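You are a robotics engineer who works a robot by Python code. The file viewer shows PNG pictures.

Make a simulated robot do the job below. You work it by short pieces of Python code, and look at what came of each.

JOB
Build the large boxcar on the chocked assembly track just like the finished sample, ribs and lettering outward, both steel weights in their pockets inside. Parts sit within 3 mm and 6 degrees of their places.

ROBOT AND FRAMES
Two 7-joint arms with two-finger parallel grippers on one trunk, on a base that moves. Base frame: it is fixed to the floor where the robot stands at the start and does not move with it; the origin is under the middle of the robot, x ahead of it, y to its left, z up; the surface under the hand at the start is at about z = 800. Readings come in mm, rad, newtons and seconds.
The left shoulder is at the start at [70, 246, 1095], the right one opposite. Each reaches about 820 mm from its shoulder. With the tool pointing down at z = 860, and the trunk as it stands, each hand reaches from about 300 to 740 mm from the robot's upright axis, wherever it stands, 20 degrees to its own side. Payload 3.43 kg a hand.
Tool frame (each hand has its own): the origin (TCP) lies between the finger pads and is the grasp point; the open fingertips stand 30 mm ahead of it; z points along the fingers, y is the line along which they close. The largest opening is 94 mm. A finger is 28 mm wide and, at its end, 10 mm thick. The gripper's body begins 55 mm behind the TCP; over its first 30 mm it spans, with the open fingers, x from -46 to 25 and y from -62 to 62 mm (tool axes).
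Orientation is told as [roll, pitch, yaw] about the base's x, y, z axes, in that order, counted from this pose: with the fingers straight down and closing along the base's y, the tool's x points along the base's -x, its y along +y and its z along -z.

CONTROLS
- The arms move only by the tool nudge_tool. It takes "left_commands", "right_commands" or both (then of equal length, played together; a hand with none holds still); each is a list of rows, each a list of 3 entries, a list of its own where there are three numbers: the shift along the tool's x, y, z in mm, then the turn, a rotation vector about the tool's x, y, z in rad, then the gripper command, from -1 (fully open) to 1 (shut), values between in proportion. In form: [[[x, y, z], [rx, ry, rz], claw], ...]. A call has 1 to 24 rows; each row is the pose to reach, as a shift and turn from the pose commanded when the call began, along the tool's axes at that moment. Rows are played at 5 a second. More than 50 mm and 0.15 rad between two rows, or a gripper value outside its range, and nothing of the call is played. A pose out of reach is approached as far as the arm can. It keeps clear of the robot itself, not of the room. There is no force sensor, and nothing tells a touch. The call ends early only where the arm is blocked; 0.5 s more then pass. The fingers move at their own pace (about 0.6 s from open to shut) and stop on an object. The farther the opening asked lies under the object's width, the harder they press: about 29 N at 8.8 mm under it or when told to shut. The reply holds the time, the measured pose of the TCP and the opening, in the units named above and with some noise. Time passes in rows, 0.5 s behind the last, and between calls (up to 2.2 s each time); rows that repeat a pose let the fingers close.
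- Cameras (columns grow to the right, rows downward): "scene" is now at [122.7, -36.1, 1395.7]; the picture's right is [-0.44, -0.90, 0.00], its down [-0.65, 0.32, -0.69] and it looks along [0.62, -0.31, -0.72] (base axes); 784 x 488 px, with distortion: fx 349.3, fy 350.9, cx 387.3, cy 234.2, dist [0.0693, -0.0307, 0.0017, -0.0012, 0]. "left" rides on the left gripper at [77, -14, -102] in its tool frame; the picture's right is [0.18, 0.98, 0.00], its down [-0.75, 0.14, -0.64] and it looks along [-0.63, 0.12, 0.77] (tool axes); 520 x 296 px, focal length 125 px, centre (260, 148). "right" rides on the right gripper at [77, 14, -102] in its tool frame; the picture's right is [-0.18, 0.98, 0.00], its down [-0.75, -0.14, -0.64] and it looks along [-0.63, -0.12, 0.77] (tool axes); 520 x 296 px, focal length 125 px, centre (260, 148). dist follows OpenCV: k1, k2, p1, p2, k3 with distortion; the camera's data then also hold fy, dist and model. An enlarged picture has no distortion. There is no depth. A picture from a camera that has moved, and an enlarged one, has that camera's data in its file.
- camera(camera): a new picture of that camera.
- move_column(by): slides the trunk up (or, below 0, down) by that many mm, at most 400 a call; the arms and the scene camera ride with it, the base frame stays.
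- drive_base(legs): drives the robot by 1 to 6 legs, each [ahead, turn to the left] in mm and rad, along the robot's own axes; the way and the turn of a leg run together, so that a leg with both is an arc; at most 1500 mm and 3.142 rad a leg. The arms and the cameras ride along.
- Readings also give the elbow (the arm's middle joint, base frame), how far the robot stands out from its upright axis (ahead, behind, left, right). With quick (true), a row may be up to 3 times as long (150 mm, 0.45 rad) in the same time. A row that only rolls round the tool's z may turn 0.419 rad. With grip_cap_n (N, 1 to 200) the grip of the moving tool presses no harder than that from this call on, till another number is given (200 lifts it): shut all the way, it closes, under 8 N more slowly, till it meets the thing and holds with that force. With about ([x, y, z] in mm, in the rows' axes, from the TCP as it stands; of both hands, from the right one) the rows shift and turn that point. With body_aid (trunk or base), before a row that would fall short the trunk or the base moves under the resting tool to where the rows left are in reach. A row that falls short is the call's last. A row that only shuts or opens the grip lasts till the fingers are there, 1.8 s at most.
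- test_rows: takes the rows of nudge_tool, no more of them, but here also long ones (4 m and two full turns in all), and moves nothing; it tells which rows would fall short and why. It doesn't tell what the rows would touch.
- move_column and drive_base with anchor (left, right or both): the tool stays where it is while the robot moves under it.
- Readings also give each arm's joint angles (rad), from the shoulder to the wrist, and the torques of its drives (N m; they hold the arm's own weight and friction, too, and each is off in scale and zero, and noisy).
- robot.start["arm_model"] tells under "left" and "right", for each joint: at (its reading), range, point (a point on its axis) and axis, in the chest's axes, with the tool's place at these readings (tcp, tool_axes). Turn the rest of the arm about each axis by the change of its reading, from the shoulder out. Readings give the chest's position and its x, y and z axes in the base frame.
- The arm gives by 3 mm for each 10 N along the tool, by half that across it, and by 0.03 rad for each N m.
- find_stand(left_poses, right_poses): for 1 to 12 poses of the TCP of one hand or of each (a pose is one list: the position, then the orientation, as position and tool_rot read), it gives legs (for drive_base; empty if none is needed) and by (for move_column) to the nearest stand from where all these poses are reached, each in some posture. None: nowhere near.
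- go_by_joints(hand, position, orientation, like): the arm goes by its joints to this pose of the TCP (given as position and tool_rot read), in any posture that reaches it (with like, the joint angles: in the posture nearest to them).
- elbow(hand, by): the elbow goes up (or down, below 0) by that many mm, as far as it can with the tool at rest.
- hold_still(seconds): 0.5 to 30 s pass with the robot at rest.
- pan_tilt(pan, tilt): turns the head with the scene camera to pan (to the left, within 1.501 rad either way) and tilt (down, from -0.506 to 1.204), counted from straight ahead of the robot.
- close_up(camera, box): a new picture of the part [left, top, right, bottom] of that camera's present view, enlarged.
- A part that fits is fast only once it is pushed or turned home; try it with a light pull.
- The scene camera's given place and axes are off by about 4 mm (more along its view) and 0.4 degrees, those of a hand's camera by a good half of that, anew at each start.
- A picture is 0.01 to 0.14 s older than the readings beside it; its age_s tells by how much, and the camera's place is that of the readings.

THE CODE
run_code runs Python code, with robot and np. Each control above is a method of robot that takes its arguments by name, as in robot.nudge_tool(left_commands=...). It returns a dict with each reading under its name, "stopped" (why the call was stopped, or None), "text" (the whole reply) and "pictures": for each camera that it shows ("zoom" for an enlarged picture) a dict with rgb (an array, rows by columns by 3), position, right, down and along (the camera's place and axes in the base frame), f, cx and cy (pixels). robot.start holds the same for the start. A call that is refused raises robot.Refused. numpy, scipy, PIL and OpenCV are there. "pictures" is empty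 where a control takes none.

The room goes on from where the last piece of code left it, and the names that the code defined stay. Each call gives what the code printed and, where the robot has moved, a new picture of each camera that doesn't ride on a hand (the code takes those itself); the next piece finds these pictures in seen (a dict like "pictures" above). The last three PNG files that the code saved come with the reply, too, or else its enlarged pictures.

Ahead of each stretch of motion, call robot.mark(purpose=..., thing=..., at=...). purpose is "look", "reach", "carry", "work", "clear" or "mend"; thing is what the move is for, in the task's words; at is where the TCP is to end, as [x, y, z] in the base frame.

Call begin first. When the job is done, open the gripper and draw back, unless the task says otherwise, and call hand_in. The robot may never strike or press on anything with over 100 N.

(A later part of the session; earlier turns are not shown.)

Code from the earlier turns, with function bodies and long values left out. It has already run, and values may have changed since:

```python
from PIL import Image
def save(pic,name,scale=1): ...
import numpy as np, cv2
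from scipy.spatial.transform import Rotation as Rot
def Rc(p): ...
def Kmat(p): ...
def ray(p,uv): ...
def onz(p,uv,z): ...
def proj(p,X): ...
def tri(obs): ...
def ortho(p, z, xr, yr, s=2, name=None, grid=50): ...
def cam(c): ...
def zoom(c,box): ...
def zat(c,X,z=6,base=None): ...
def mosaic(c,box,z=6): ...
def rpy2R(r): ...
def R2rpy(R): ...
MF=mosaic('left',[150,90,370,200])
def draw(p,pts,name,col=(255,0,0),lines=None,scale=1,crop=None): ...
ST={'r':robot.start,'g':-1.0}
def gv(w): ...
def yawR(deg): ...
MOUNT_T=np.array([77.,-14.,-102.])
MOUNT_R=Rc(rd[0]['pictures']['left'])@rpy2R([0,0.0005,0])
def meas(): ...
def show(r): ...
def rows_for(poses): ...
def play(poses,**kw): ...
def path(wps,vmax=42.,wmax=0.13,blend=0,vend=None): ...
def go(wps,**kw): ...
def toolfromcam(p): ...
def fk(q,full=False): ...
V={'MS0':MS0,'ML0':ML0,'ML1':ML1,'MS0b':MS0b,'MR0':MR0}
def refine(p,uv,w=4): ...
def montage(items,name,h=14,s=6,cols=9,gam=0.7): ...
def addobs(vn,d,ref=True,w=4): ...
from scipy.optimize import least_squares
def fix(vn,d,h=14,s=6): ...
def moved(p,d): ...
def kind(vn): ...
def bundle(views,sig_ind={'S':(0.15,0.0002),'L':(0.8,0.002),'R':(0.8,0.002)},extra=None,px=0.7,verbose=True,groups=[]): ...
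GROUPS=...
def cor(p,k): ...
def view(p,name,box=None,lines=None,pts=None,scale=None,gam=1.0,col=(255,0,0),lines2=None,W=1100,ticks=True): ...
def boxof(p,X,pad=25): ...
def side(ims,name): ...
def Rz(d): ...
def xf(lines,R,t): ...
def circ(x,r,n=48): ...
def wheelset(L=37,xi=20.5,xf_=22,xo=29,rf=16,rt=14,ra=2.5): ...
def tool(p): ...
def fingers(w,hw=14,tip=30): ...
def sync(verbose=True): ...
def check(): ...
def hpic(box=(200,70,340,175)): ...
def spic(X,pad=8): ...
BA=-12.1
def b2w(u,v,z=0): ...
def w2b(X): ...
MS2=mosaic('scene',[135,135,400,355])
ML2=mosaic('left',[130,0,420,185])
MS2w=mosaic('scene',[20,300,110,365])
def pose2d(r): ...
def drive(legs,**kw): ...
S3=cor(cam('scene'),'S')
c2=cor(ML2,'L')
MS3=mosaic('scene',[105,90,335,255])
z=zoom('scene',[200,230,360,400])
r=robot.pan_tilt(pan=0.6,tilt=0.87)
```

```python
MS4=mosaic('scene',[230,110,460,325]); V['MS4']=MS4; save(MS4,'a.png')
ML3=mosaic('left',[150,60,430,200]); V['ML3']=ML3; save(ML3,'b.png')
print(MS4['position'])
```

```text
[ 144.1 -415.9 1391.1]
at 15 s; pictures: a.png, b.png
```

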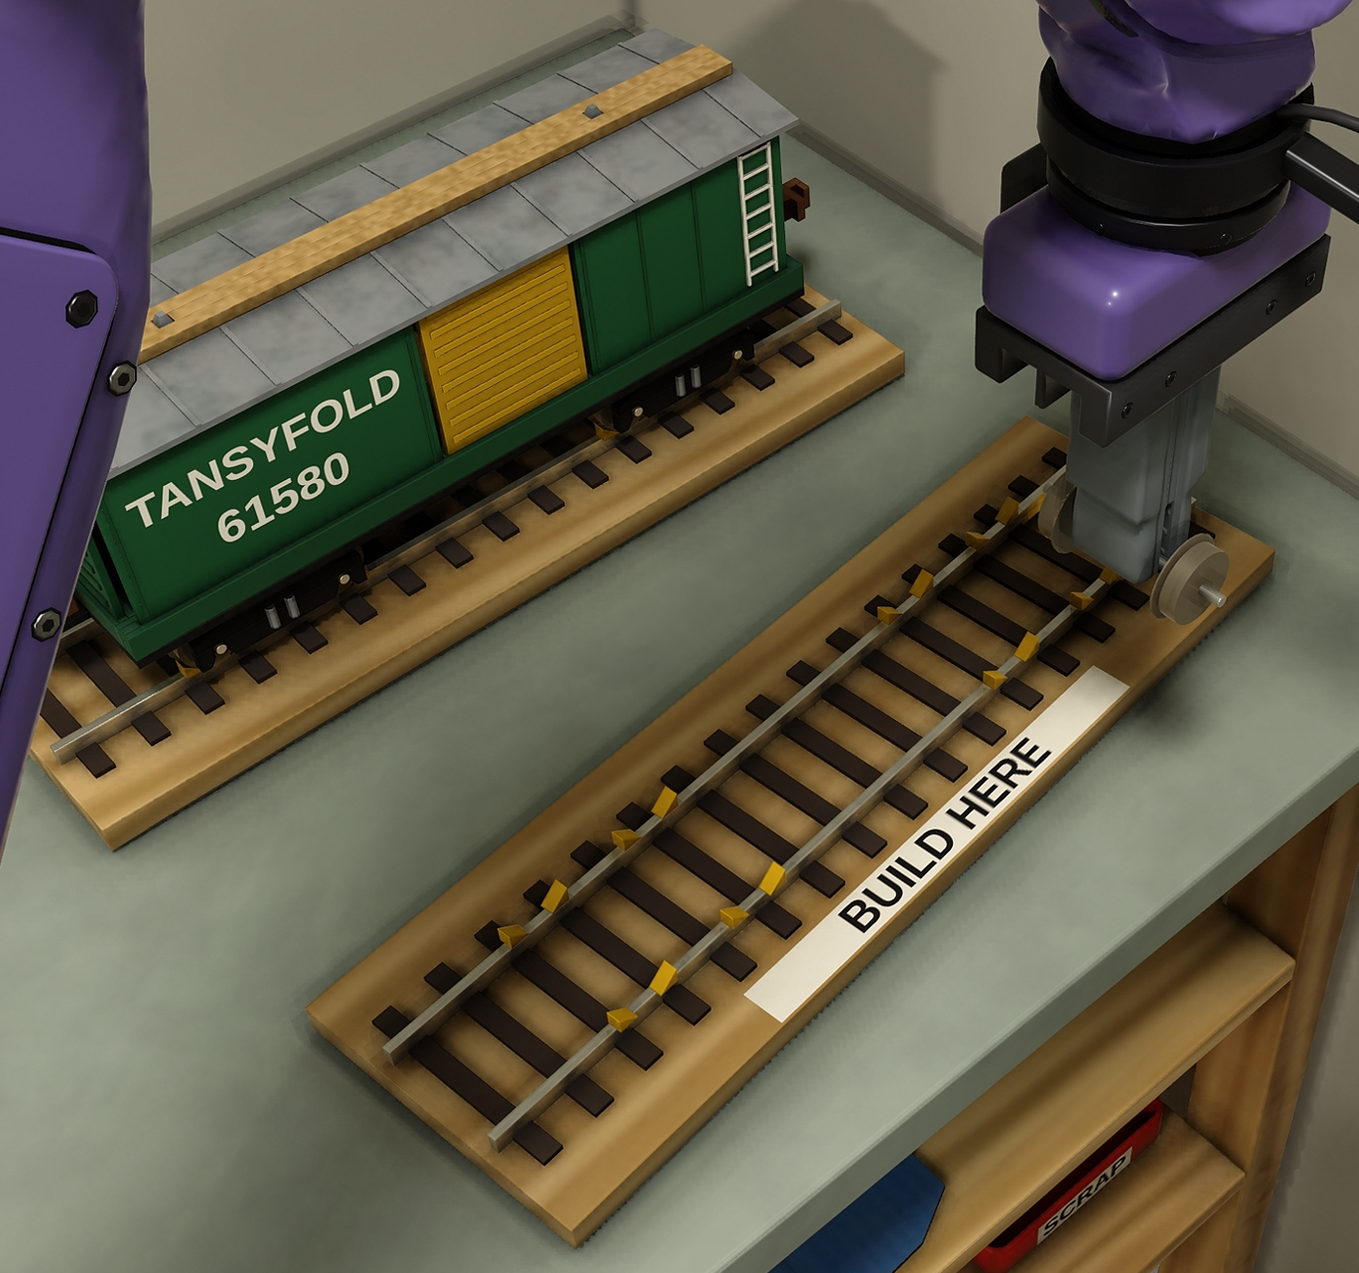

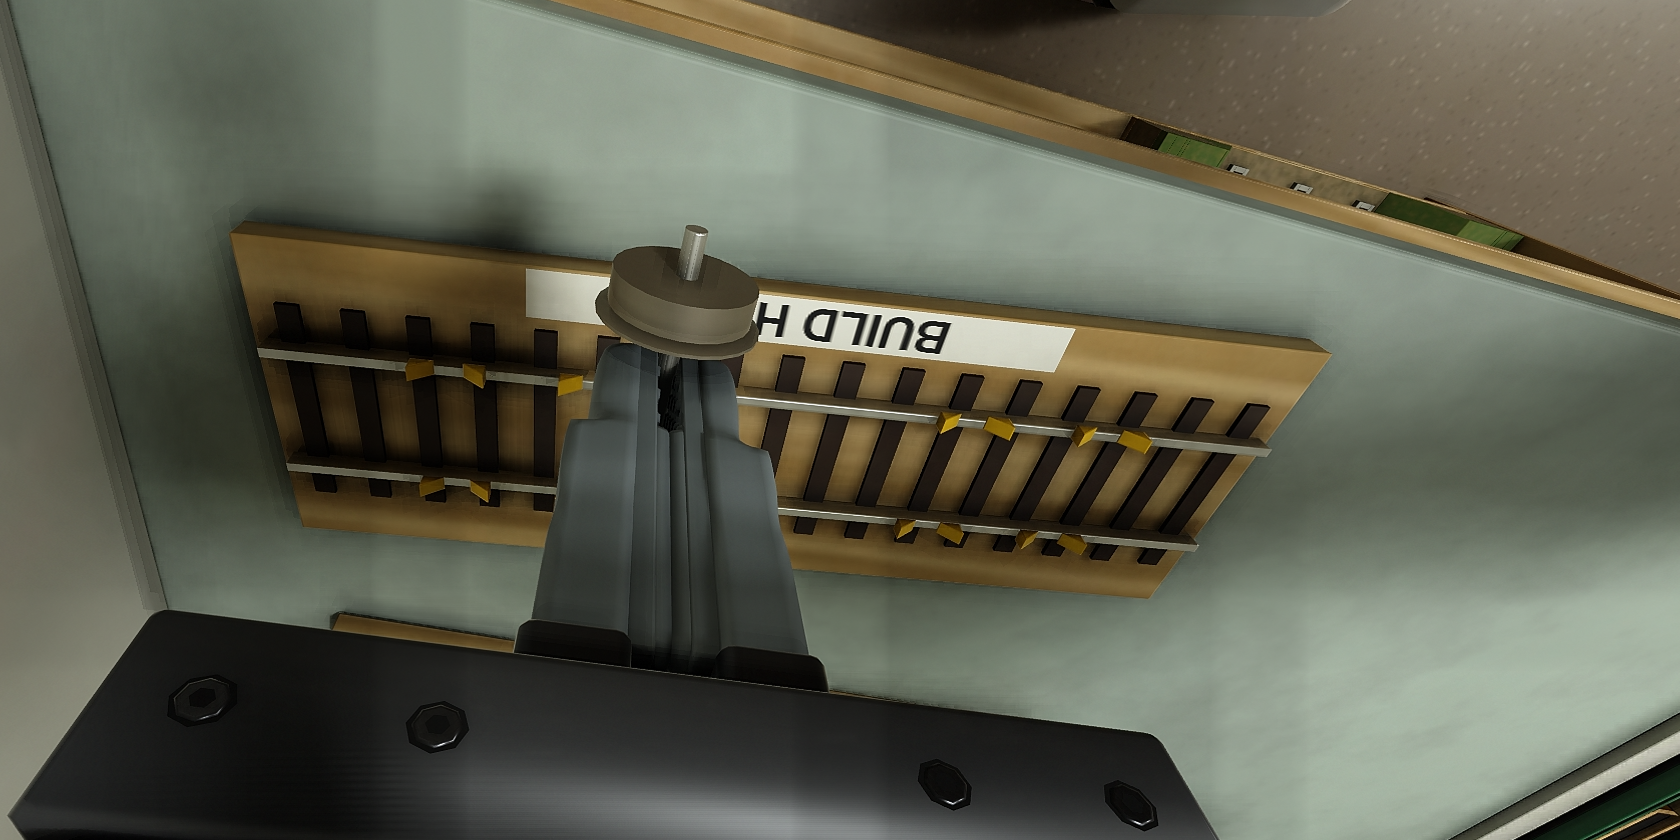

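```python
it=addobs('MS4',dict(bNL=(573,1232),bFL=(306,1010),bNR=(1275,552),bFR=(1030,416),lNL=(781,1022),lFL=(744,995),lNR=(1130,687),lFR=(1094,665),
   ax1=(221,649),ax2=(344,579),ax3=(638,411),ax4=(737,355),sbNL=(111,833),sbNR=(904,353),srNR=(798,118),srbNR=(732,62),srbFR=(700,44),dBL=(447,455)))
it+=addobs('MS3',dict(bNL=(895,908),bFL=(596,852),bNR=(1257,360),bFR=(1025,328),lNL=(999,740),lFL=(962,733),lNR=(1179,468),lFR=(1147,464),
   ax1=(400,636),ax2=(490,562),ax3=(699,391),ax4=(768,334),sbNL=(355,800),sbNR=(909,311),srNR=(762,111),srbNR=(688,80),srbFR=(655,75),dBL=(551,435)))
it+=addobs('MS0b',dict(bNL=(958,919),bFL=(748,699),bNR=(1704,659),bFR=(1454,488),lNL=(1159,845),lFL=(1129,816),lNR=(1533,716),lFR=(1497,691),ax1=(718,437),ax2=(825,419),ax3=(1091,375),ax4=(1189,358),sbNR=(1333,408),srNR=(1368,162),srbNR=(1316,99),srbFR=(1297,83)))
it+=addobs('ML3',dict(bNL=(1332,353),bFL=(1151,598),bNR=(231,233),bFR=(303,526),lNL=(1076,328),lFL=(1055,372),lNR=(526,268),lFR=(526,316)))
it+=addobs('MR0',dict(bNL=(826,84),bNR=(51,170),bFR=(287,382),lNL=(624,110),lNR=(235,153),lFL=(644,148),lFR=(269,187),sbNR=(384,467),srNR=(278,649)))
montage(it,'a.png')
```

```text
at 15 s; pictures: a.png
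```

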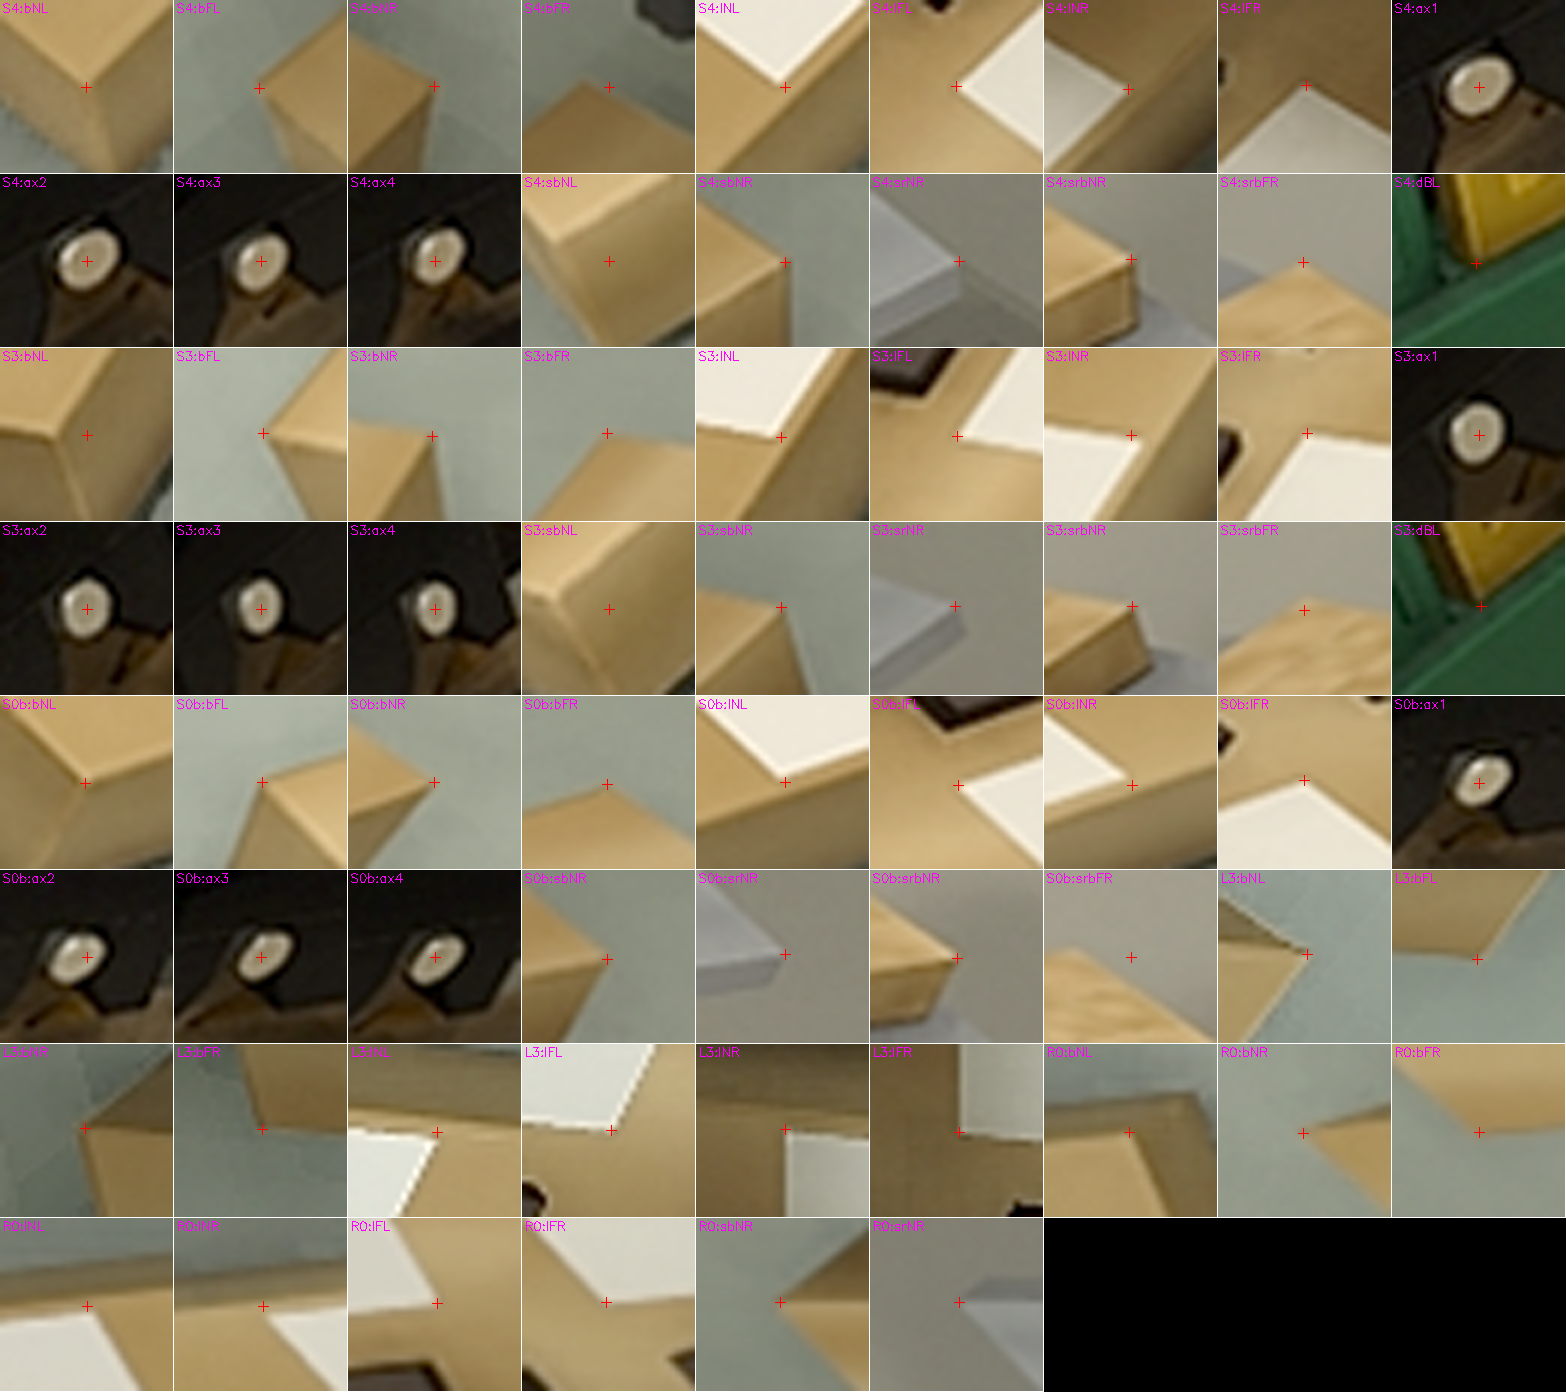

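```python
fix('MS4',dict(bFR=(586,81),ax1=(1480,86),ax2=(88,259),ax3=(262,262),ax4=(441,256),sbNL=(555,243),dBL=None))
fix('MS3',dict(bNL=(55,435),lNR=(1142,437),ax1=(1478,433),sbNL=(552,596),dBL=None))
fix('MS0b',dict(lNR=(1128,778),ax1=(1483,780),ax2=(77,958),ax3=(265,955),ax4=(437,959),srbFR=(1078,948)))
fix('MR0',dict(lNL=(93,1312),lNR=(266,1314)))
V['MS2w']=MS2w
it=addobs('ML2',dict(rbFL=(603,270),rbNL=(673,287),trNL=(679,433)))+addobs('ML2',dict(hax2=(817,590)),False)+addobs('MS2w',dict(hax2=(432,167)),False)+addobs('ML3',dict(hax3=(697,230)),False)+addobs('MS4',dict(hax3=(1221,601)),False)
montage(it,'a.png')
GROUPS+=[['bNL','bFL','bNR','bFR','sbNL','sbNR'],['lNL','lFL','lNR','lFR'],['ax1','ax2','ax3','ax4'],['srbNR','srbFR']]
ALLV=['MS0','ML0','ML1','MS0b','MR0','MS3','MS4','ML3','ML2','MS2w']
m,C,LM=bundle(ALLV,sig_ind={'S':(0.3,0.0007),'L':(1.0,0.004),'R':(1,0.004)},groups=GROUPS)
for k in LM:
    if k[0] in 'blsath': print(k,LM[k],w2b(LM[k])[:2])
```

```text
S mount [5.13, 1.56, -2.6] [-0.345, -0.11, -0.036] sd [0.69, 1.29, 1.37] [0.062, 0.063, 0.065]
L mount [0.23, 0.57, -1.79] [-0.103, -0.026, 0.165] sd [0.86, 1.11, 1.53] [0.119, 0.12, 0.126]
MS0 [0.02, 0.03, 0.04] [0.004, -0.01, 0.004] rms 0.47 []
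ML0 [0.39, 0.55, -0.72] [-0.007, -0.051, 0.043] rms 0.43 []
ML1 [-0.43, -0.31, 0.46] [-0.043, 0.043, 0.019] rms 0.32 []
MS0b [-0.04, -0.03, 0.01] [-0.009, 0.007, 0.001] rms 0.30 []
MR0 [0.13, 0.01, 0.43] [0.072, -0.065, -0.058] rms 0.36 []
MS3 [0.01, -0.01, 0.04] [-0.011, -0.0, -0.004] rms 0.52 []
MS4 [0.11, 0.01, -0.05] [0.008, -0.012, -0.001] rms 0.30 []
ML3 [0.38, 0.4, 0.31] [-0.059, -0.031, 0.091] rms 0.28 []
ML2 [-0.25, -0.41, -0.33] [-0.022, 0.004, 0.049] rms 0.33 []
MS2w [-0.05, 0.02, -0.05] [0.004, 0.015, -0.0] rms 0.07 []
ax1 [ 640.4 -694.   837.8] [ 771.7 -544.3]
ax2 [ 629.6 -744.8  837.8] [ 771.7 -596.3]
ax3 [ 600.9 -879.8  837.8] [ 772.  -734.3]
ax4 [ 590.2 -930.8  837.8] [ 772.2 -786.4]
bFL [ 517.8 -609.2  817. ] [ 634.  -487.2]
bFR [ 484.7 -987.5  817. ] [ 680.9 -863.9]
bNL [ 394.2 -598.5  817. ] [ 510.9 -502.6]
bNR [ 361.4 -976.6  817. ] [ 558.1 -879.2]
hax2 [533.4 211.9 935.8] [477.1 319. ]
hax3 [ 318.4 -832.9  934.7] [ 485.9 -747.7]
hdFL [ 684.8 -188.3  837.9] [709.  -40.6]
hdFR [ 676.6 -227.4  837.9] [709.2 -80.5]
hdNL [ 670.9 -185.4  837.9] [694.9 -40.7]
hdNR [ 662.9 -224.6  837.9] [695.3 -80.7]
lFL [ 404.  -694.7  817.2] [ 540.7 -594.6]
lFR [ 387.4 -884.1  817.2] [ 564.1 -783.2]
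lNL [ 386.7 -693.2  817.2] [ 523.4 -596.7]
lNR [ 370.5 -882.6  817.2] [ 547.3 -785.3]
lbNL [540.5  61.7 812. ] [515.5 173.6]
lbNR [509.5 -84.8 812. ] [516.   23.9]
s2FL [747.8  58.8 824.1] [718.8 214.2]
s2FR [745.5  48.9 824.1] [718.7 204.1]
s2NL [673.6  74.4 824.1] [643.  213.9]
s2NR [671.5  64.6 824.1] [643.  203.9]
sbNL [ 628.9 -621.   817. ] [ 745.1 -475.4]
sbNR [ 550.3 -992.2  817. ] [ 746.1 -854.8]
srNR [ 575.6 -960.2  938.8] [ 764.1 -818.2]
srbFR [ 628.1 -968.2  948.2] [ 817. -815.]
srbNR [ 610.6 -964.6  948.2] [ 799.2 -815.2]
trNL [569.6 208.9 811.8] [513.2 323.7]
trNR [ 476.5 -230.8  811.8] [ 514.3 -125.8]
at 15 s; pictures: a.png
```

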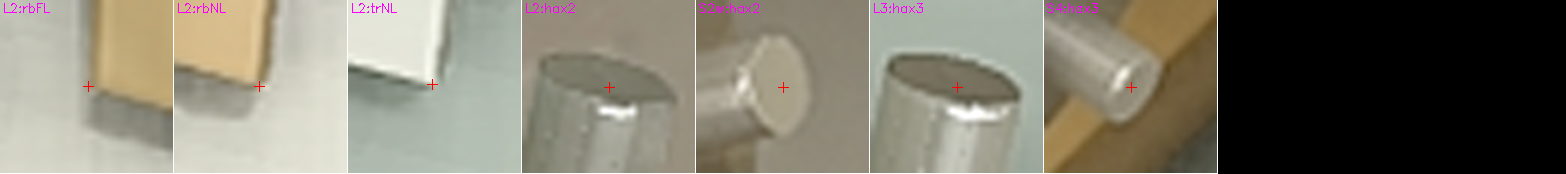

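```python
fix('ML2',dict(rbFL=(96,90),rbNL=(263,88),hax2=(607,78))); fix('MS2w',dict(hax2=(777,86))); fix('ML3',dict(hax3=(953,78))); fix('MS4',dict(hax3=(1134,88)))
m,C,LM=bundle(ALLV,sig_ind={'S':(0.3,0.0007),'L':(1.0,0.004),'R':(1,0.004)},groups=GROUPS); MM=m.copy()
TO=np.mean([LM[k] for k in ['bNL','bFL','bNR','bFR']],axis=0)
d=LM['bNL']+LM['bFL']-LM['bNR']-LM['bFR']; TY=np.degrees(np.arctan2(d[1],d[0]))-90
print(TO,TY)
def t2w(X): return np.array(X,float)@Rz(TY).T+TO
def w2t(X): return (np.array(X,float)-TO)@Rz(TY)
for k in ['bNL','bFL','bNR','bFR','lNL','lFL','lNR','lFR']: print(k,w2t(LM[k]))
def orthof(p,R,t,xr,yr,z,s=4,grid=10):
    # picture: right = -y, up = +x of the frame
    xs=np.arange(xr[1],xr[0],-1/s); ys=np.arange(yr[1],yr[0],-1/s)
    Y,X=np.meshgrid(ys,xs); P=np.c_[X.ravel(),Y.ravel(),np.full(X.size,z)]@R.T+t
    uv=proj(p,P).reshape(X.shape+(2,)).astype(np.float32)
    im=np.ascontiguousarray(cv2.remap(p['rgb'],uv[...,0],uv[...,1],cv2.INTER_CUBIC))
    if grid:
        for x in np.arange(np.ceil(xr[0]/grid)*grid,xr[1],grid):
            r=int(round((xr[1]-x)*s)); cv2.putText(im,str(int(x)),(2,r+4),0,0.38,(255,255,0),1)
            for y in np.arange(np.ceil(yr[0]/grid)*grid,yr[1],grid):
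                c=int(round((yr[1]-y)*s)); cv2.drawMarker(im,(c,r),(255,0,255),0,3,1)
        for y in np.arange(np.ceil(yr[0]/grid)*grid,yr[1],grid):
            c=int(round((yr[1]-y)*s)); cv2.putText(im,str(int(y)),(c-12,12),0,0.38,(255,255,0),1)
    return im
for nm,a,b,c_ in [('nearrail L out',(497,1140),(804,874),(1271,450)),('farrail L',(391,1053),(689,851),(1198,545))]:
    X,e=tri([(C['MS4'],a),(C['MS3'],b),(C['ML3'],c_)]); print(nm,w2t(X),e)
Image.fromarray(np.vstack([orthof(C[k],Rz(TY),TO,(-45,45),(-195,195),z,4.5) for k,z in (('MS4',2),('ML3',2),('MS4',8),('ML3',8))])).save('a.png')
```

```text
S mount [5.17, 1.62, -2.51] [-0.345, -0.113, -0.037] sd [0.69, 1.3, 1.38] [0.062, 0.063, 0.065]
L mount [0.23, 0.65, -1.75] [-0.12, -0.026, 0.174] sd [0.86, 1.12, 1.53] [0.12, 0.12, 0.126]
MS0 [-0.0, 0.04, 0.02] [0.007, -0.005, 0.004] rms 0.46 []
ML0 [0.39, 0.46, -0.59] [0.002, -0.052, 0.03] rms 0.43 []
ML1 [-0.38, -0.45, 0.62] [-0.035, 0.047, 0.009] rms 0.33 []
MS0b [-0.04, -0.03, 0.0] [-0.009, 0.007, 0.002] rms 0.30 []
MR0 [0.11, -0.01, 0.44] [0.071, -0.065, -0.06] rms 0.36 []
MS3 [0.0, -0.02, 0.04] [-0.012, 0.001, -0.005] rms 0.52 []
MS4 [0.11, 0.01, -0.05] [0.008, -0.012, -0.001] rms 0.30 []
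ML3 [0.36, 0.35, 0.31] [-0.07, -0.024, 0.081] rms 0.29 []
ML2 [-0.28, -0.11, -0.61] [-0.049, -0.004, 0.091] rms 0.38 []
MS2w [-0.02, 0.01, -0.02] [0.002, 0.007, -0.0] rms 0.03 []
[ 439.5 -793.   816.9] -4.979129586234464
bNL [-62.  189.8   0. ]
bFL [ 62.  189.8  -0. ]
bNR [ -61.9 -189.8    0. ]
bFR [  61.9 -189.9   -0. ]
lNL [-61.3  94.8   0.2]
lFL [-43.9  94.8   0.2]
lNR [-61.  -95.2   0.2]
lFR [-44.  -95.3   0.2]
nearrail L out [-26.1 185.9   7.2] [0.93, 1.31, 1.0]
farrail L [ 22.3 185.8   7.2] [0.67, 1.16, 0.73]
at 15 s; pictures: a.png
```

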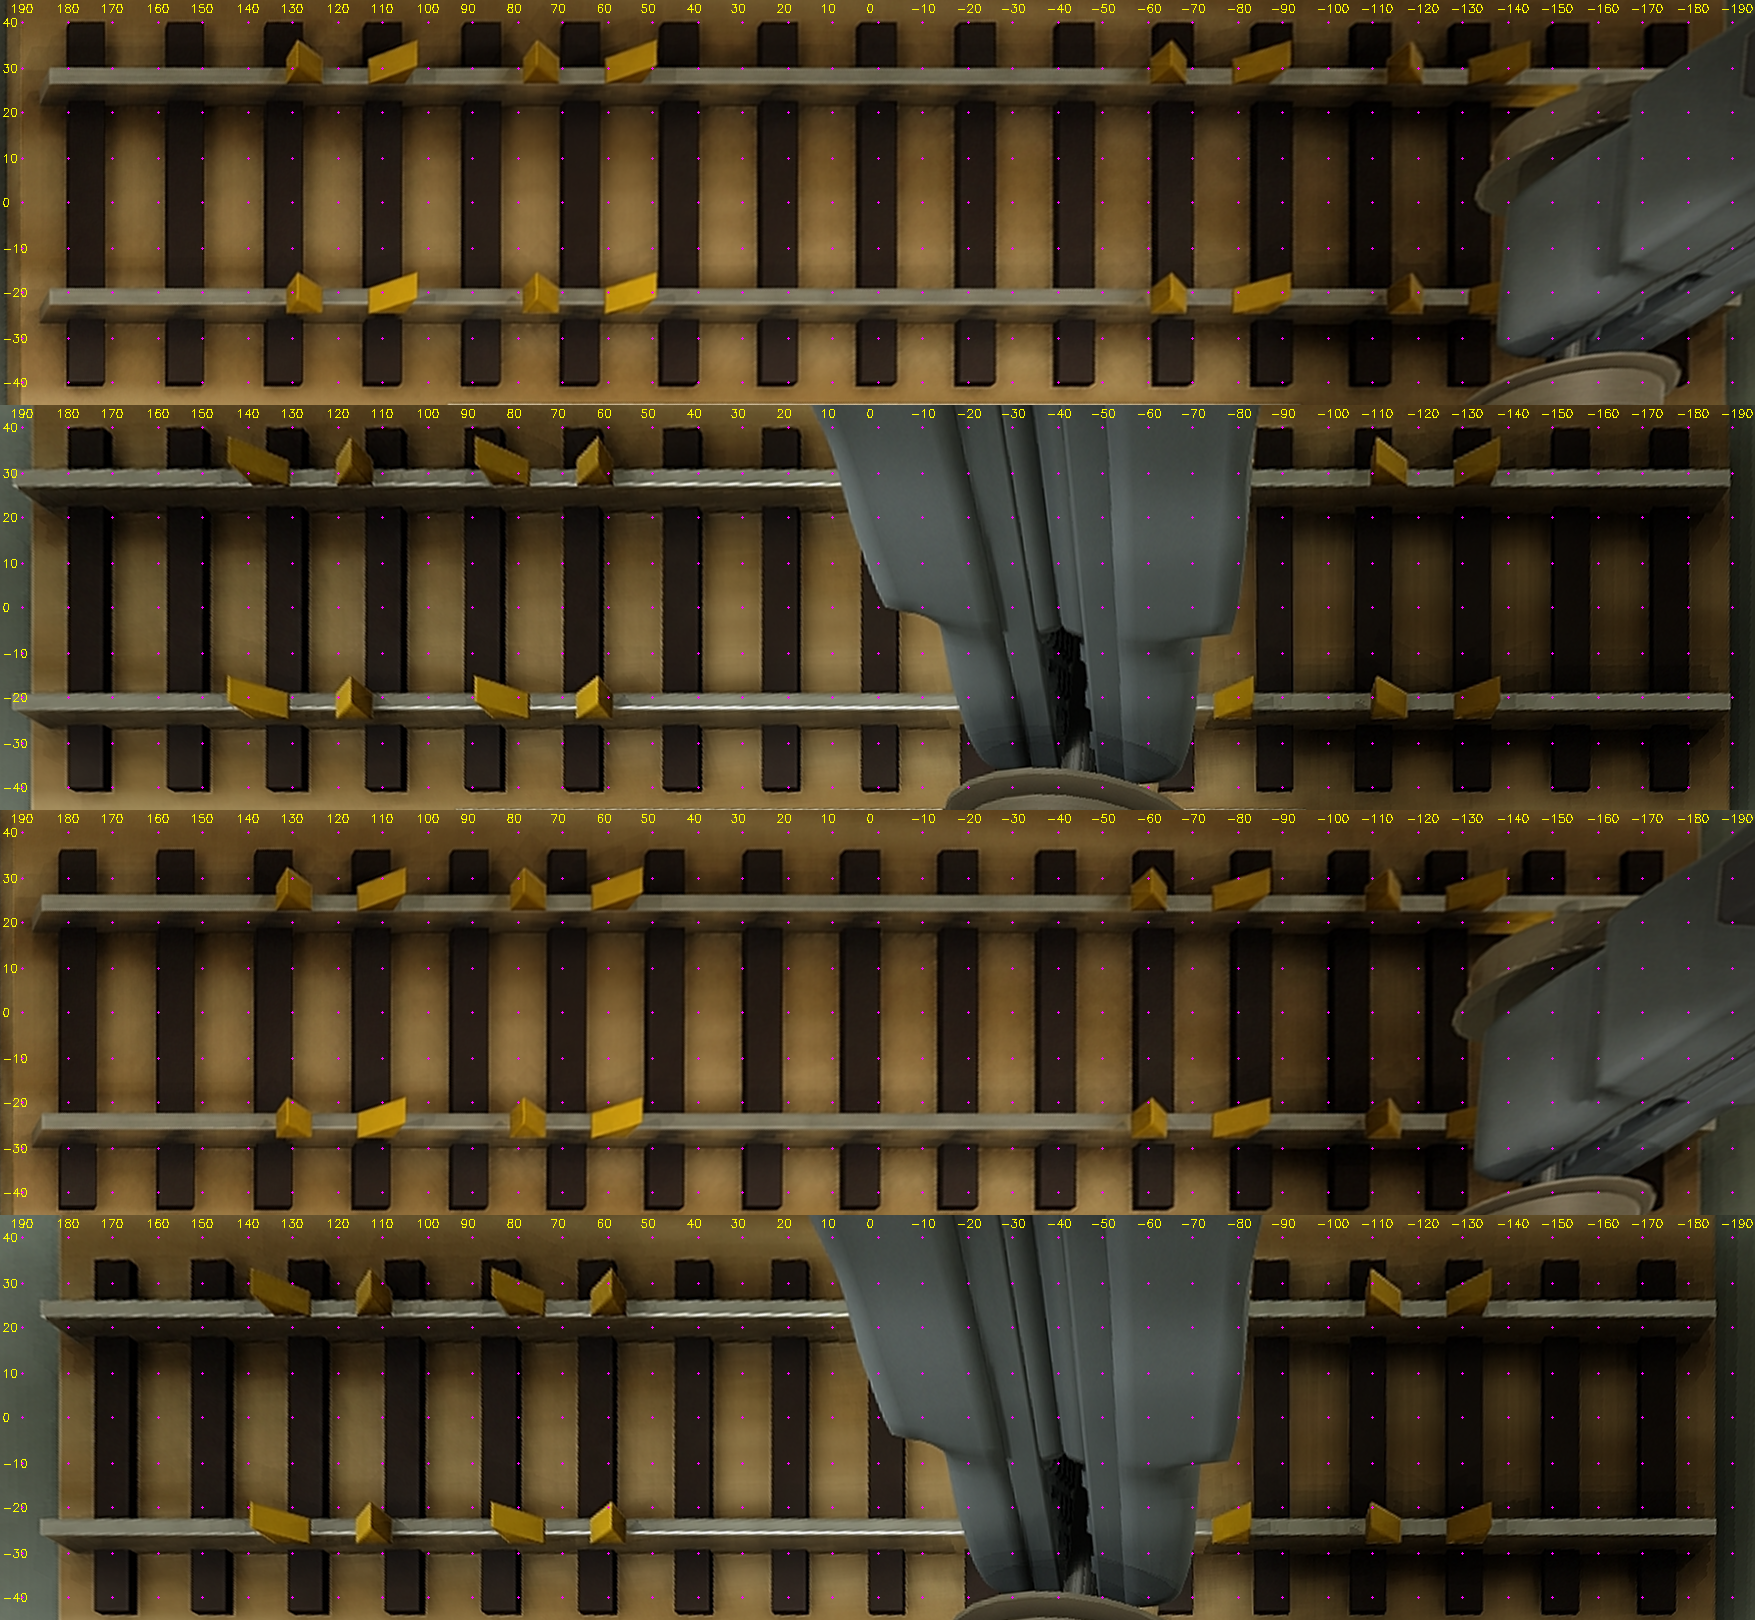

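```python
from scipy.ndimage import map_coordinates, gaussian_filter
def setmount():
    global MRc,MTc
    MRc=Rot.from_rotvec(MM[1,3:]).as_matrix()@MOUNT_R; MTc=MOUNT_T+MOUNT_R.T@MM[1,:3]
setmount()
def toolc(q):
    R=Rc(q).T@MRc; return np.array(q['position'])-R@MTc,R
def rect(x0,x1,y0,y1,z): return np.array([(x0,y0,z),(x1,y0,z),(x1,y1,z),(x0,y1,z),(x0,y0,z)],float)
def boxpts(x0,x1,y0,y1,z0,z1): return np.array([(x,y,z) for x in (x0,x1) for y in (y0,y1) for z in (z0,z1)],float)
def boxl(x0,x1,y0,y1,z0,z1): return [rect(x0,x1,y0,y1,z0),rect(x0,x1,y0,y1,z1)]+[np.array([(x,y,z0),(x,y,z1)],float) for x in (x0,x1) for y in (y0,y1)]
def griphulls(w,camera=False):
    h=[boxpts(-46,25,-62,62,-85,-55) if camera else boxpts(-46,27,-66,66,-80,-53)]
    for s in (-1,1):
        h+=[boxpts(-14,14,s*(w/2-1),s*(w/2+11),5,31),boxpts(-16,16,s*(w/2-1),s*(w/2+20),-55,10)]
    if camera: h+=[boxpts(60,110,-36,10,-135,-88),boxpts(-45,45,-55,55,-230,-80)]
    return h
def mkmask(p,hulls,grow=3):
    mk=np.zeros(p['rgb'].shape[:2],np.uint8)
    for h in hulls:
        h=np.array(h,float); c=(h-p['position'])@Rc(p).T
        if (c[:,2]<5).any(): h=h[c[:,2]>=5]
        if len(h)<3: continue
        cv2.fillConvexPoly(mk,cv2.convexHull(np.clip(proj(p,h),-2e4,2e4).astype(np.int32)),1)
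    if grow: mk=cv2.dilate(mk,np.ones((2*grow+1,2*grow+1),np.uint8))
    return mk
def samples(lines,step=1.5,trim=0.6):
    P=[];T=[]
    for l in lines:
        l=np.array(l,float)
        for a,b in zip(l[:-1],l[1:]):
            L=np.linalg.norm(b-a)
            if L<1e-6: continue
            t=(b-a)/L
            if L<=2*trim+step: P.append((a+b)/2);T.append(t); continue
            for s in np.linspace(trim,L-trim,max(2,int((L-2*trim)/step)+1)): P.append(a+t*s);T.append(t)
    return np.array(P),np.array(T)
def prep(p,gam=0.6,sig=1.0):
    if '_g' not in p:
        im=(p['rgb'].astype(np.float32)/255+0.01)**gam*255; im=cv2.GaussianBlur(im,(0,0),sig)
        p['_g']=(cv2.Sobel(im,cv2.CV_32F,1,0,ksize=3)/8,cv2.Sobel(im,cv2.CV_32F,0,1,ksize=3)/8)
    return p['_g']
def gradn(p,uv,n):
    gx,gy=prep(p); sh=uv.shape[:-1]
    mx=np.ascontiguousarray(uv[...,0],np.float32).reshape(sh[0],-1); my=np.ascontiguousarray(uv[...,1],np.float32).reshape(sh[0],-1)
    a=cv2.remap(gx,mx,my,cv2.INTER_LINEAR).reshape(sh+(3,)); b=cv2.remap(gy,mx,my,cv2.INTER_LINEAR).reshape(sh+(3,))
    n=n.reshape((sh[0],)+(1,)*(len(sh)-1)+(2,))
    return a*n[...,0:1]+b*n[...,1:2]
def normals(p,P,T):
    uv=proj(p,P); d=proj(p,P+T*0.2)-uv; d/=np.linalg.norm(d,axis=1)[:,None]+1e-9
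    return uv,np.c_[-d[:,1],d[:,0]],d
def visible(p,P,mask):
    uv=proj(p,P); H_,W_=p['rgb'].shape[:2]
    ok=(uv[:,0]>6)&(uv[:,0]<W_-7)&(uv[:,1]>6)&(uv[:,1]<H_-7)&(((P-p['position'])@Rc(p).T)[:,2]>5)
    if mask is not None: ok[ok]&=mask[uv[ok,1].astype(int),uv[ok,0].astype(int)]==0
    return ok
def findedges(p,P,T,r,thr=1.5):
    uv,n,d=normals(p,P,T); s=np.arange(-r,r+.01,0.5)
    g=np.mean([gradn(p,uv[:,None]+n[:,None]*s[None,:,None]+d[:,None]*k,n) for k in (-1.5,0,1.5)],axis=0)
    g=np.linalg.norm(g,axis=2)/1.732
    pk=np.zeros_like(g,bool); pk[:,1:-1]=(g[:,1:-1]>=g[:,:-2])&(g[:,1:-1]>g[:,2:])&(g[:,1:-1]>thr)
    sc=np.where(pk,g*np.exp(-0.5*(s/(0.7*r))**2),0); j=sc.argmax(1); ok=sc.max(1)>0; j=j.clip(1,len(s)-2); i=np.arange(len(j))
    den=g[i,j-1]-2*g[i,j]+g[i,j+1]; off=s[j]+0.25*(g[i,j-1]-g[i,j+1])/np.where(abs(den)<1e-6,-1,den)
    return uv+n*off[:,None],n,ok,g[i,j]
def efit(items,x0,sig,rs=(8,5,3,2.5),prior=None,thr=1.5,px=1.5,verbose=True):
    """items: list of (f, mask) with f(x)->(pic,P,T) in the world. Fits x to the edges in the pictures."""
    x=np.array(x0,float); sig=np.array(sig,float); pr=np.array(x0 if prior is None else prior,float)
    for r in rs:
        D=[]
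        for f,mk in items:
            p,P,T=f(x); vis=np.where(visible(p,P,mk))[0]
            if not len(vis): continue
            e,n,ok,g=findedges(p,P[vis],T[vis],r,thr); D.append((f,vis[ok],e[ok],n[ok],np.sqrt(np.minimum(g[ok]/6,1)),len(vis)))
        def res(x,raw=False):
            out=[]
            for f,idx,e,n,w,_ in D:
                p,P,T=f(x); d=((proj(p,P[idx])-e)*n).sum(1); c=max(0.6,r/4)
                out.append(d if raw else w*np.sign(d)*c*np.sqrt(np.log1p((d/c)**2))/px)
            return out if raw else np.concatenate(out+[(x-pr)/sig])
        s=least_squares(res,x,x_scale=sig,max_nfev=25); x=s.x
    sd=np.sqrt(np.diag(np.linalg.pinv(s.jac.T@s.jac)))
    if verbose: print('  fit',np.round(x,2).tolist(),'sd',np.round(sd,2).tolist(),[(int((abs(d)<1).sum()),D[i][5],round(float(np.median(abs(d))),2)) for i,d in enumerate(res(x,True))])
    return x
def RV(v): return Rot.from_rotvec(np.radians(v)).as_matrix()
def camshift(q,x,piv):
    R=RV(x[3:6]); o=dict(q); o['position']=R@(q['position']-piv)+piv+x[:3]; o['right'],o['down'],o['along']=Rc(q)@R.T
    return o
def score(p,P,T):
    uv,n,d=normals(p,P,T); return np.sqrt(np.minimum(np.linalg.norm(gradn(p,uv[:,None],n)[:,0],axis=1),25)).sum()
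def locate(q,lines,hulls=[],step=2.0,span=3.0,verbose=True,sig=(1.2,1.2,1.2,.35,.35,.35)):
    """pose of a hand picture from known edges in the world"""
    prep(q); P,T=samples(lines,step); t,R=toolc(q); piv=t-R[:,2]*100
    mk=mkmask(q,xf(griphulls(ST['r']['left_gripper_width'] if 'w' not in q else q['w']),R,t)+list(hulls),5)
    v=visible(q,P,mk); P,T=P[v],T[v]
    best=max(((score(camshift(q,np.array([a,b,0,0,0,0.]),piv),P,T),a,b) for a in np.arange(-span,span+.1,.5) for b in np.arange(-span,span+.1,.5)))
    x=efit([(lambda x:(camshift(q,x,piv),P,T),mk)],[best[1],best[2],0,0,0,0],sig,rs=(5,4,3,2.5),prior=np.zeros(6),verbose=verbose)
    o=camshift(q,x,piv); o['t'],o['R']=toolc(o); return o
TRK=[rect(-62,62,-190,190,0),rect(-61,-44,-95,95,0.2)]
for k in range(-8,9):
    for s in (-1,1):
        TRK+=[np.array([(-19,22*k+4*s,2),(15,22*k+4*s,2)]),np.array([(-39.5,22*k+4*s,2),(-30,22*k+4*s,2)])]
    TRK+=[np.array([(-40,22*k-4,2),(-40,22*k+4,2)]),np.array([(40,22*k-4,2),(40,22*k+4,2)])]
for a,b in [(-186,-137),(-53,53),(137,186)]:
    for x in (-26,-22.5,22.5,26): TRK.append(np.array([(x,a,8),(x,b,8)]))
TRKW=xf(TRK,Rz(TY),TO)
H=cor(ML3,'L'); H2=locate(H,TRKW)
print(toolc(H)[0],H2['t'],toolc(C['ML3'])[0])
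view(H2,'a.png',(200,200,1400,620),TRKW,W=1700)
print('axle end in tool',(LM['hax3']-toolc(C['ML3'])[0])@toolc(C['ML3'])[1],(LM['hax2']-toolc(C['ML2'])[0])@toolc(C['ML2'])[1])
```

```text
fit [0.02, 0.97, -0.48, -0.09, -0.06, 0.04] sd [0.2, 0.18, 0.1, 0.03, 0.05, 0.02] [(1317, 1534, 0.17)]
[ 354.9 -839.3  959. ] [ 355.  -838.5  958.5] [ 355.2 -838.9  958.9]
axle end in tool [37.5 -0.2 24.4] [37.5 -0.2 24.4]
at 15 s; pictures: a.png
```

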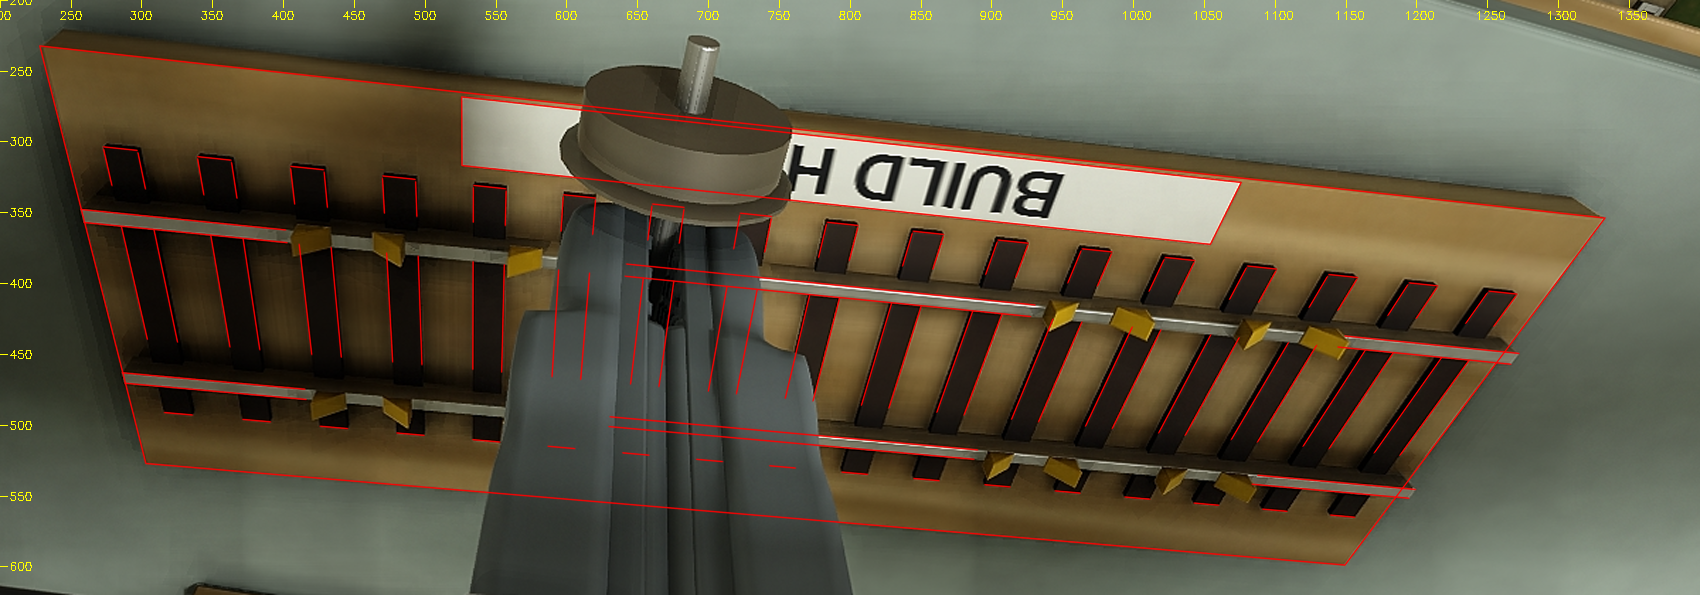

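```python
from scipy.spatial import ConvexHull
def hulleq(pts): return np.unique(np.round(ConvexHull(pts).equations,5),axis=0)
def unocc(o,P,eqs,eps=0.12):
    ok=np.ones(len(P),bool); D=P-o
    for E in eqs:
        a=E[:,:3]@o+E[:,3]+eps; b=D@E[:,:3].T      # inside: a+t*b<0
        with np.errstate(divide='ignore',invalid='ignore'): t=-a/b
        lo=np.where(b<0,t,-np.inf).max(1).clip(0); hi=np.where(b>0,t,np.inf).min(1).clip(None,1)
        par=((b==0)&(a>0)).any(1)
        ok&=~((lo<hi)&~par)
    return ok
class Model:
    def __init__(s,lines,solids,step=1.2):
        s.lines=[np.array(l,float) for l in lines]; s.solids=[np.array(x,float) for x in solids]; s.eqs=[hulleq(x) for x in s.solids]
        s.P,s.T=samples(s.lines,step)
    def vis(s,p,R,t): return unocc((np.array(p['position'])-t)@R,s.P,s.eqs)
    def hulls(s,R,t): return xf(s.solids,R,t)
def dots(p,mod,R,t,hulls=[]):
    v=mod.vis(p,R,t); P=mod.P[v]@R.T+t; T=mod.T[v]@R.T
    ok=visible(p,P,mkmask(p,hulls,0)); return [np.array([a-b*0.3,a+b*0.3]) for a,b in zip(P[ok],T[ok])]
def ghull(q,w=None,camera=False):
    return xf(griphulls(ST['r']['left_gripper_width'] if w is None else w,camera),q['R'],q['t'])
def wsmodel(L=35.8,xi=20,xf_=21.5,xo=27.5,rf=15,rt=13,ra=2):
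    ln=[];so=[np.vstack([circ(-L,ra,17),circ(L,ra,17)])]
    for s in (-1,1):
        ln+=[circ(s*L,ra,13),circ(s*xi,rf),circ(s*xf_,rf),circ(s*xf_,rt),circ(s*xo,rt),circ(s*xi,ra,13),circ(s*xo,ra,13)]
        so+=[np.vstack([circ(s*xi,rf),circ(s*xf_,rf)]),np.vstack([circ(s*xi,rt),circ(s*xo,rt)])]
    return ln,so
def fitobj(mod,pics,R0,t0,sig=(2,2,2,2,2,2),rs=(8,5,3,2.5),span=0,verbose=True,thr=1.5):
    """pics: list of (pic,hulls). pose error in the object's own axes"""
    def pose(x): return R0@RV(x[3:6]),t0+R0@x[:3]
    items=[]
    for p,hulls in pics:
        prep(p); v=mod.vis(p,R0,t0); P,T=mod.P[v],mod.T[v]; mk=mkmask(p,hulls,3)
        v=visible(p,P@R0.T+t0,mk); P,T=P[v],T[v]
        if len(P)<3: continue
        def f(x,p=p,P=P,T=T):
            R,t=pose(x); return p,P@R.T+t,T@R.T
        items.append((f,mk))
    x0=np.zeros(6)
    if span:
        g=np.arange(-span,span+.1,0.5)
        b=max((sum(score(*f(np.array([a,b,0,0,0,0.]))) for f,_ in items),a,b) for a in g for b in g); x0[:2]=b[1:]
    x=efit(items,x0,sig,rs=rs,prior=np.zeros(6),verbose=verbose,thr=thr)
    return pose(x)
for k in C: 
    if kind(k)=='L': C[k]['t'],C[k]['R']=toolc(C[k])
C['MS2']=cor(MS2,'S')
a,e=tri([(C['MS0'],(163,1104)),(C['ML1'],(1463,603)),(C['ML2'],(570,247))]); print(a,e)
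c1=a+Rz(BA)@[35.8,0,0]
ln0,so0=wsmodel(); M0=Model(ln0,so0)
items=[]
for k in ['MS2','ML1','ML2']:
    p=C[k]; prep(p); v=M0.vis(p,Rz(BA),c1)
    def f(x,p=p,v=v):
        P,T=samples(wsmodel(*x[4:])[0],1.2); R=Rz(BA+x[3]); return p,P[v]@R.T+x[:3],T[v]@R.T
    items.append((f,None))
samples_old=samples
def samples(lines,step=1.5,trim=0.6):
    P=[];T=[]
    for l in lines:
        l=np.array(l,float)
        if len(l)>8:
            d=np.diff(l,axis=0); P.append((l[1:]+l[:-1])/2); T.append(d/np.linalg.norm(d,axis=1)[:,None])
        else:
            a,b=samples_old([l],step,trim); P.append(a);T.append(b)
    return np.vstack(P),np.vstack(T)
M0=Model(ln0,so0); items=[]
for k in ['MS2','ML1','ML2']:
    p=C[k]; v=M0.vis(p,Rz(BA),c1)
    def f(x,p=p,v=v):
        P,T=samples(wsmodel(*x[4:])[0],1.2); R=Rz(BA+x[3]); return p,P[v]@R.T+x[:3],T[v]@R.T
    items.append((f,None))
x=efit(items,np.r_[c1,0,35.8,20,21.5,27.5,15,13,2],[2,2,2,2,1,1,1,1,1,1,.3],rs=(4,3,2.5))
WSM=Model(*wsmodel(*x[4:])); WS1=x[:4].copy()
side([view(C[k],None,boxof(C[k],xf(ln0,Rz(BA),c1)),dots(C[k],WSM,Rz(BA+x[3]),x[:3]),W=700) for k in ['MS2','ML1','ML2']],'a.png')
```

```text
[590.9 168.6 826.7] [0.33, 0.22, 0.36]
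  fit [626.28, 161.36, 826.33, 0.12, 35.9, 20.09, 21.84, 28.03, 14.95, 12.92, 2.02] sd [0.06, 0.04, 0.1, 0.08, 0.11, 0.06, 0.08, 0.05, 0.05, 0.05, 0.09] [(183, 249, 0.23), (183, 252, 0.38), (147, 248, 0.7)]
at 15 s; pictures: a.png
```

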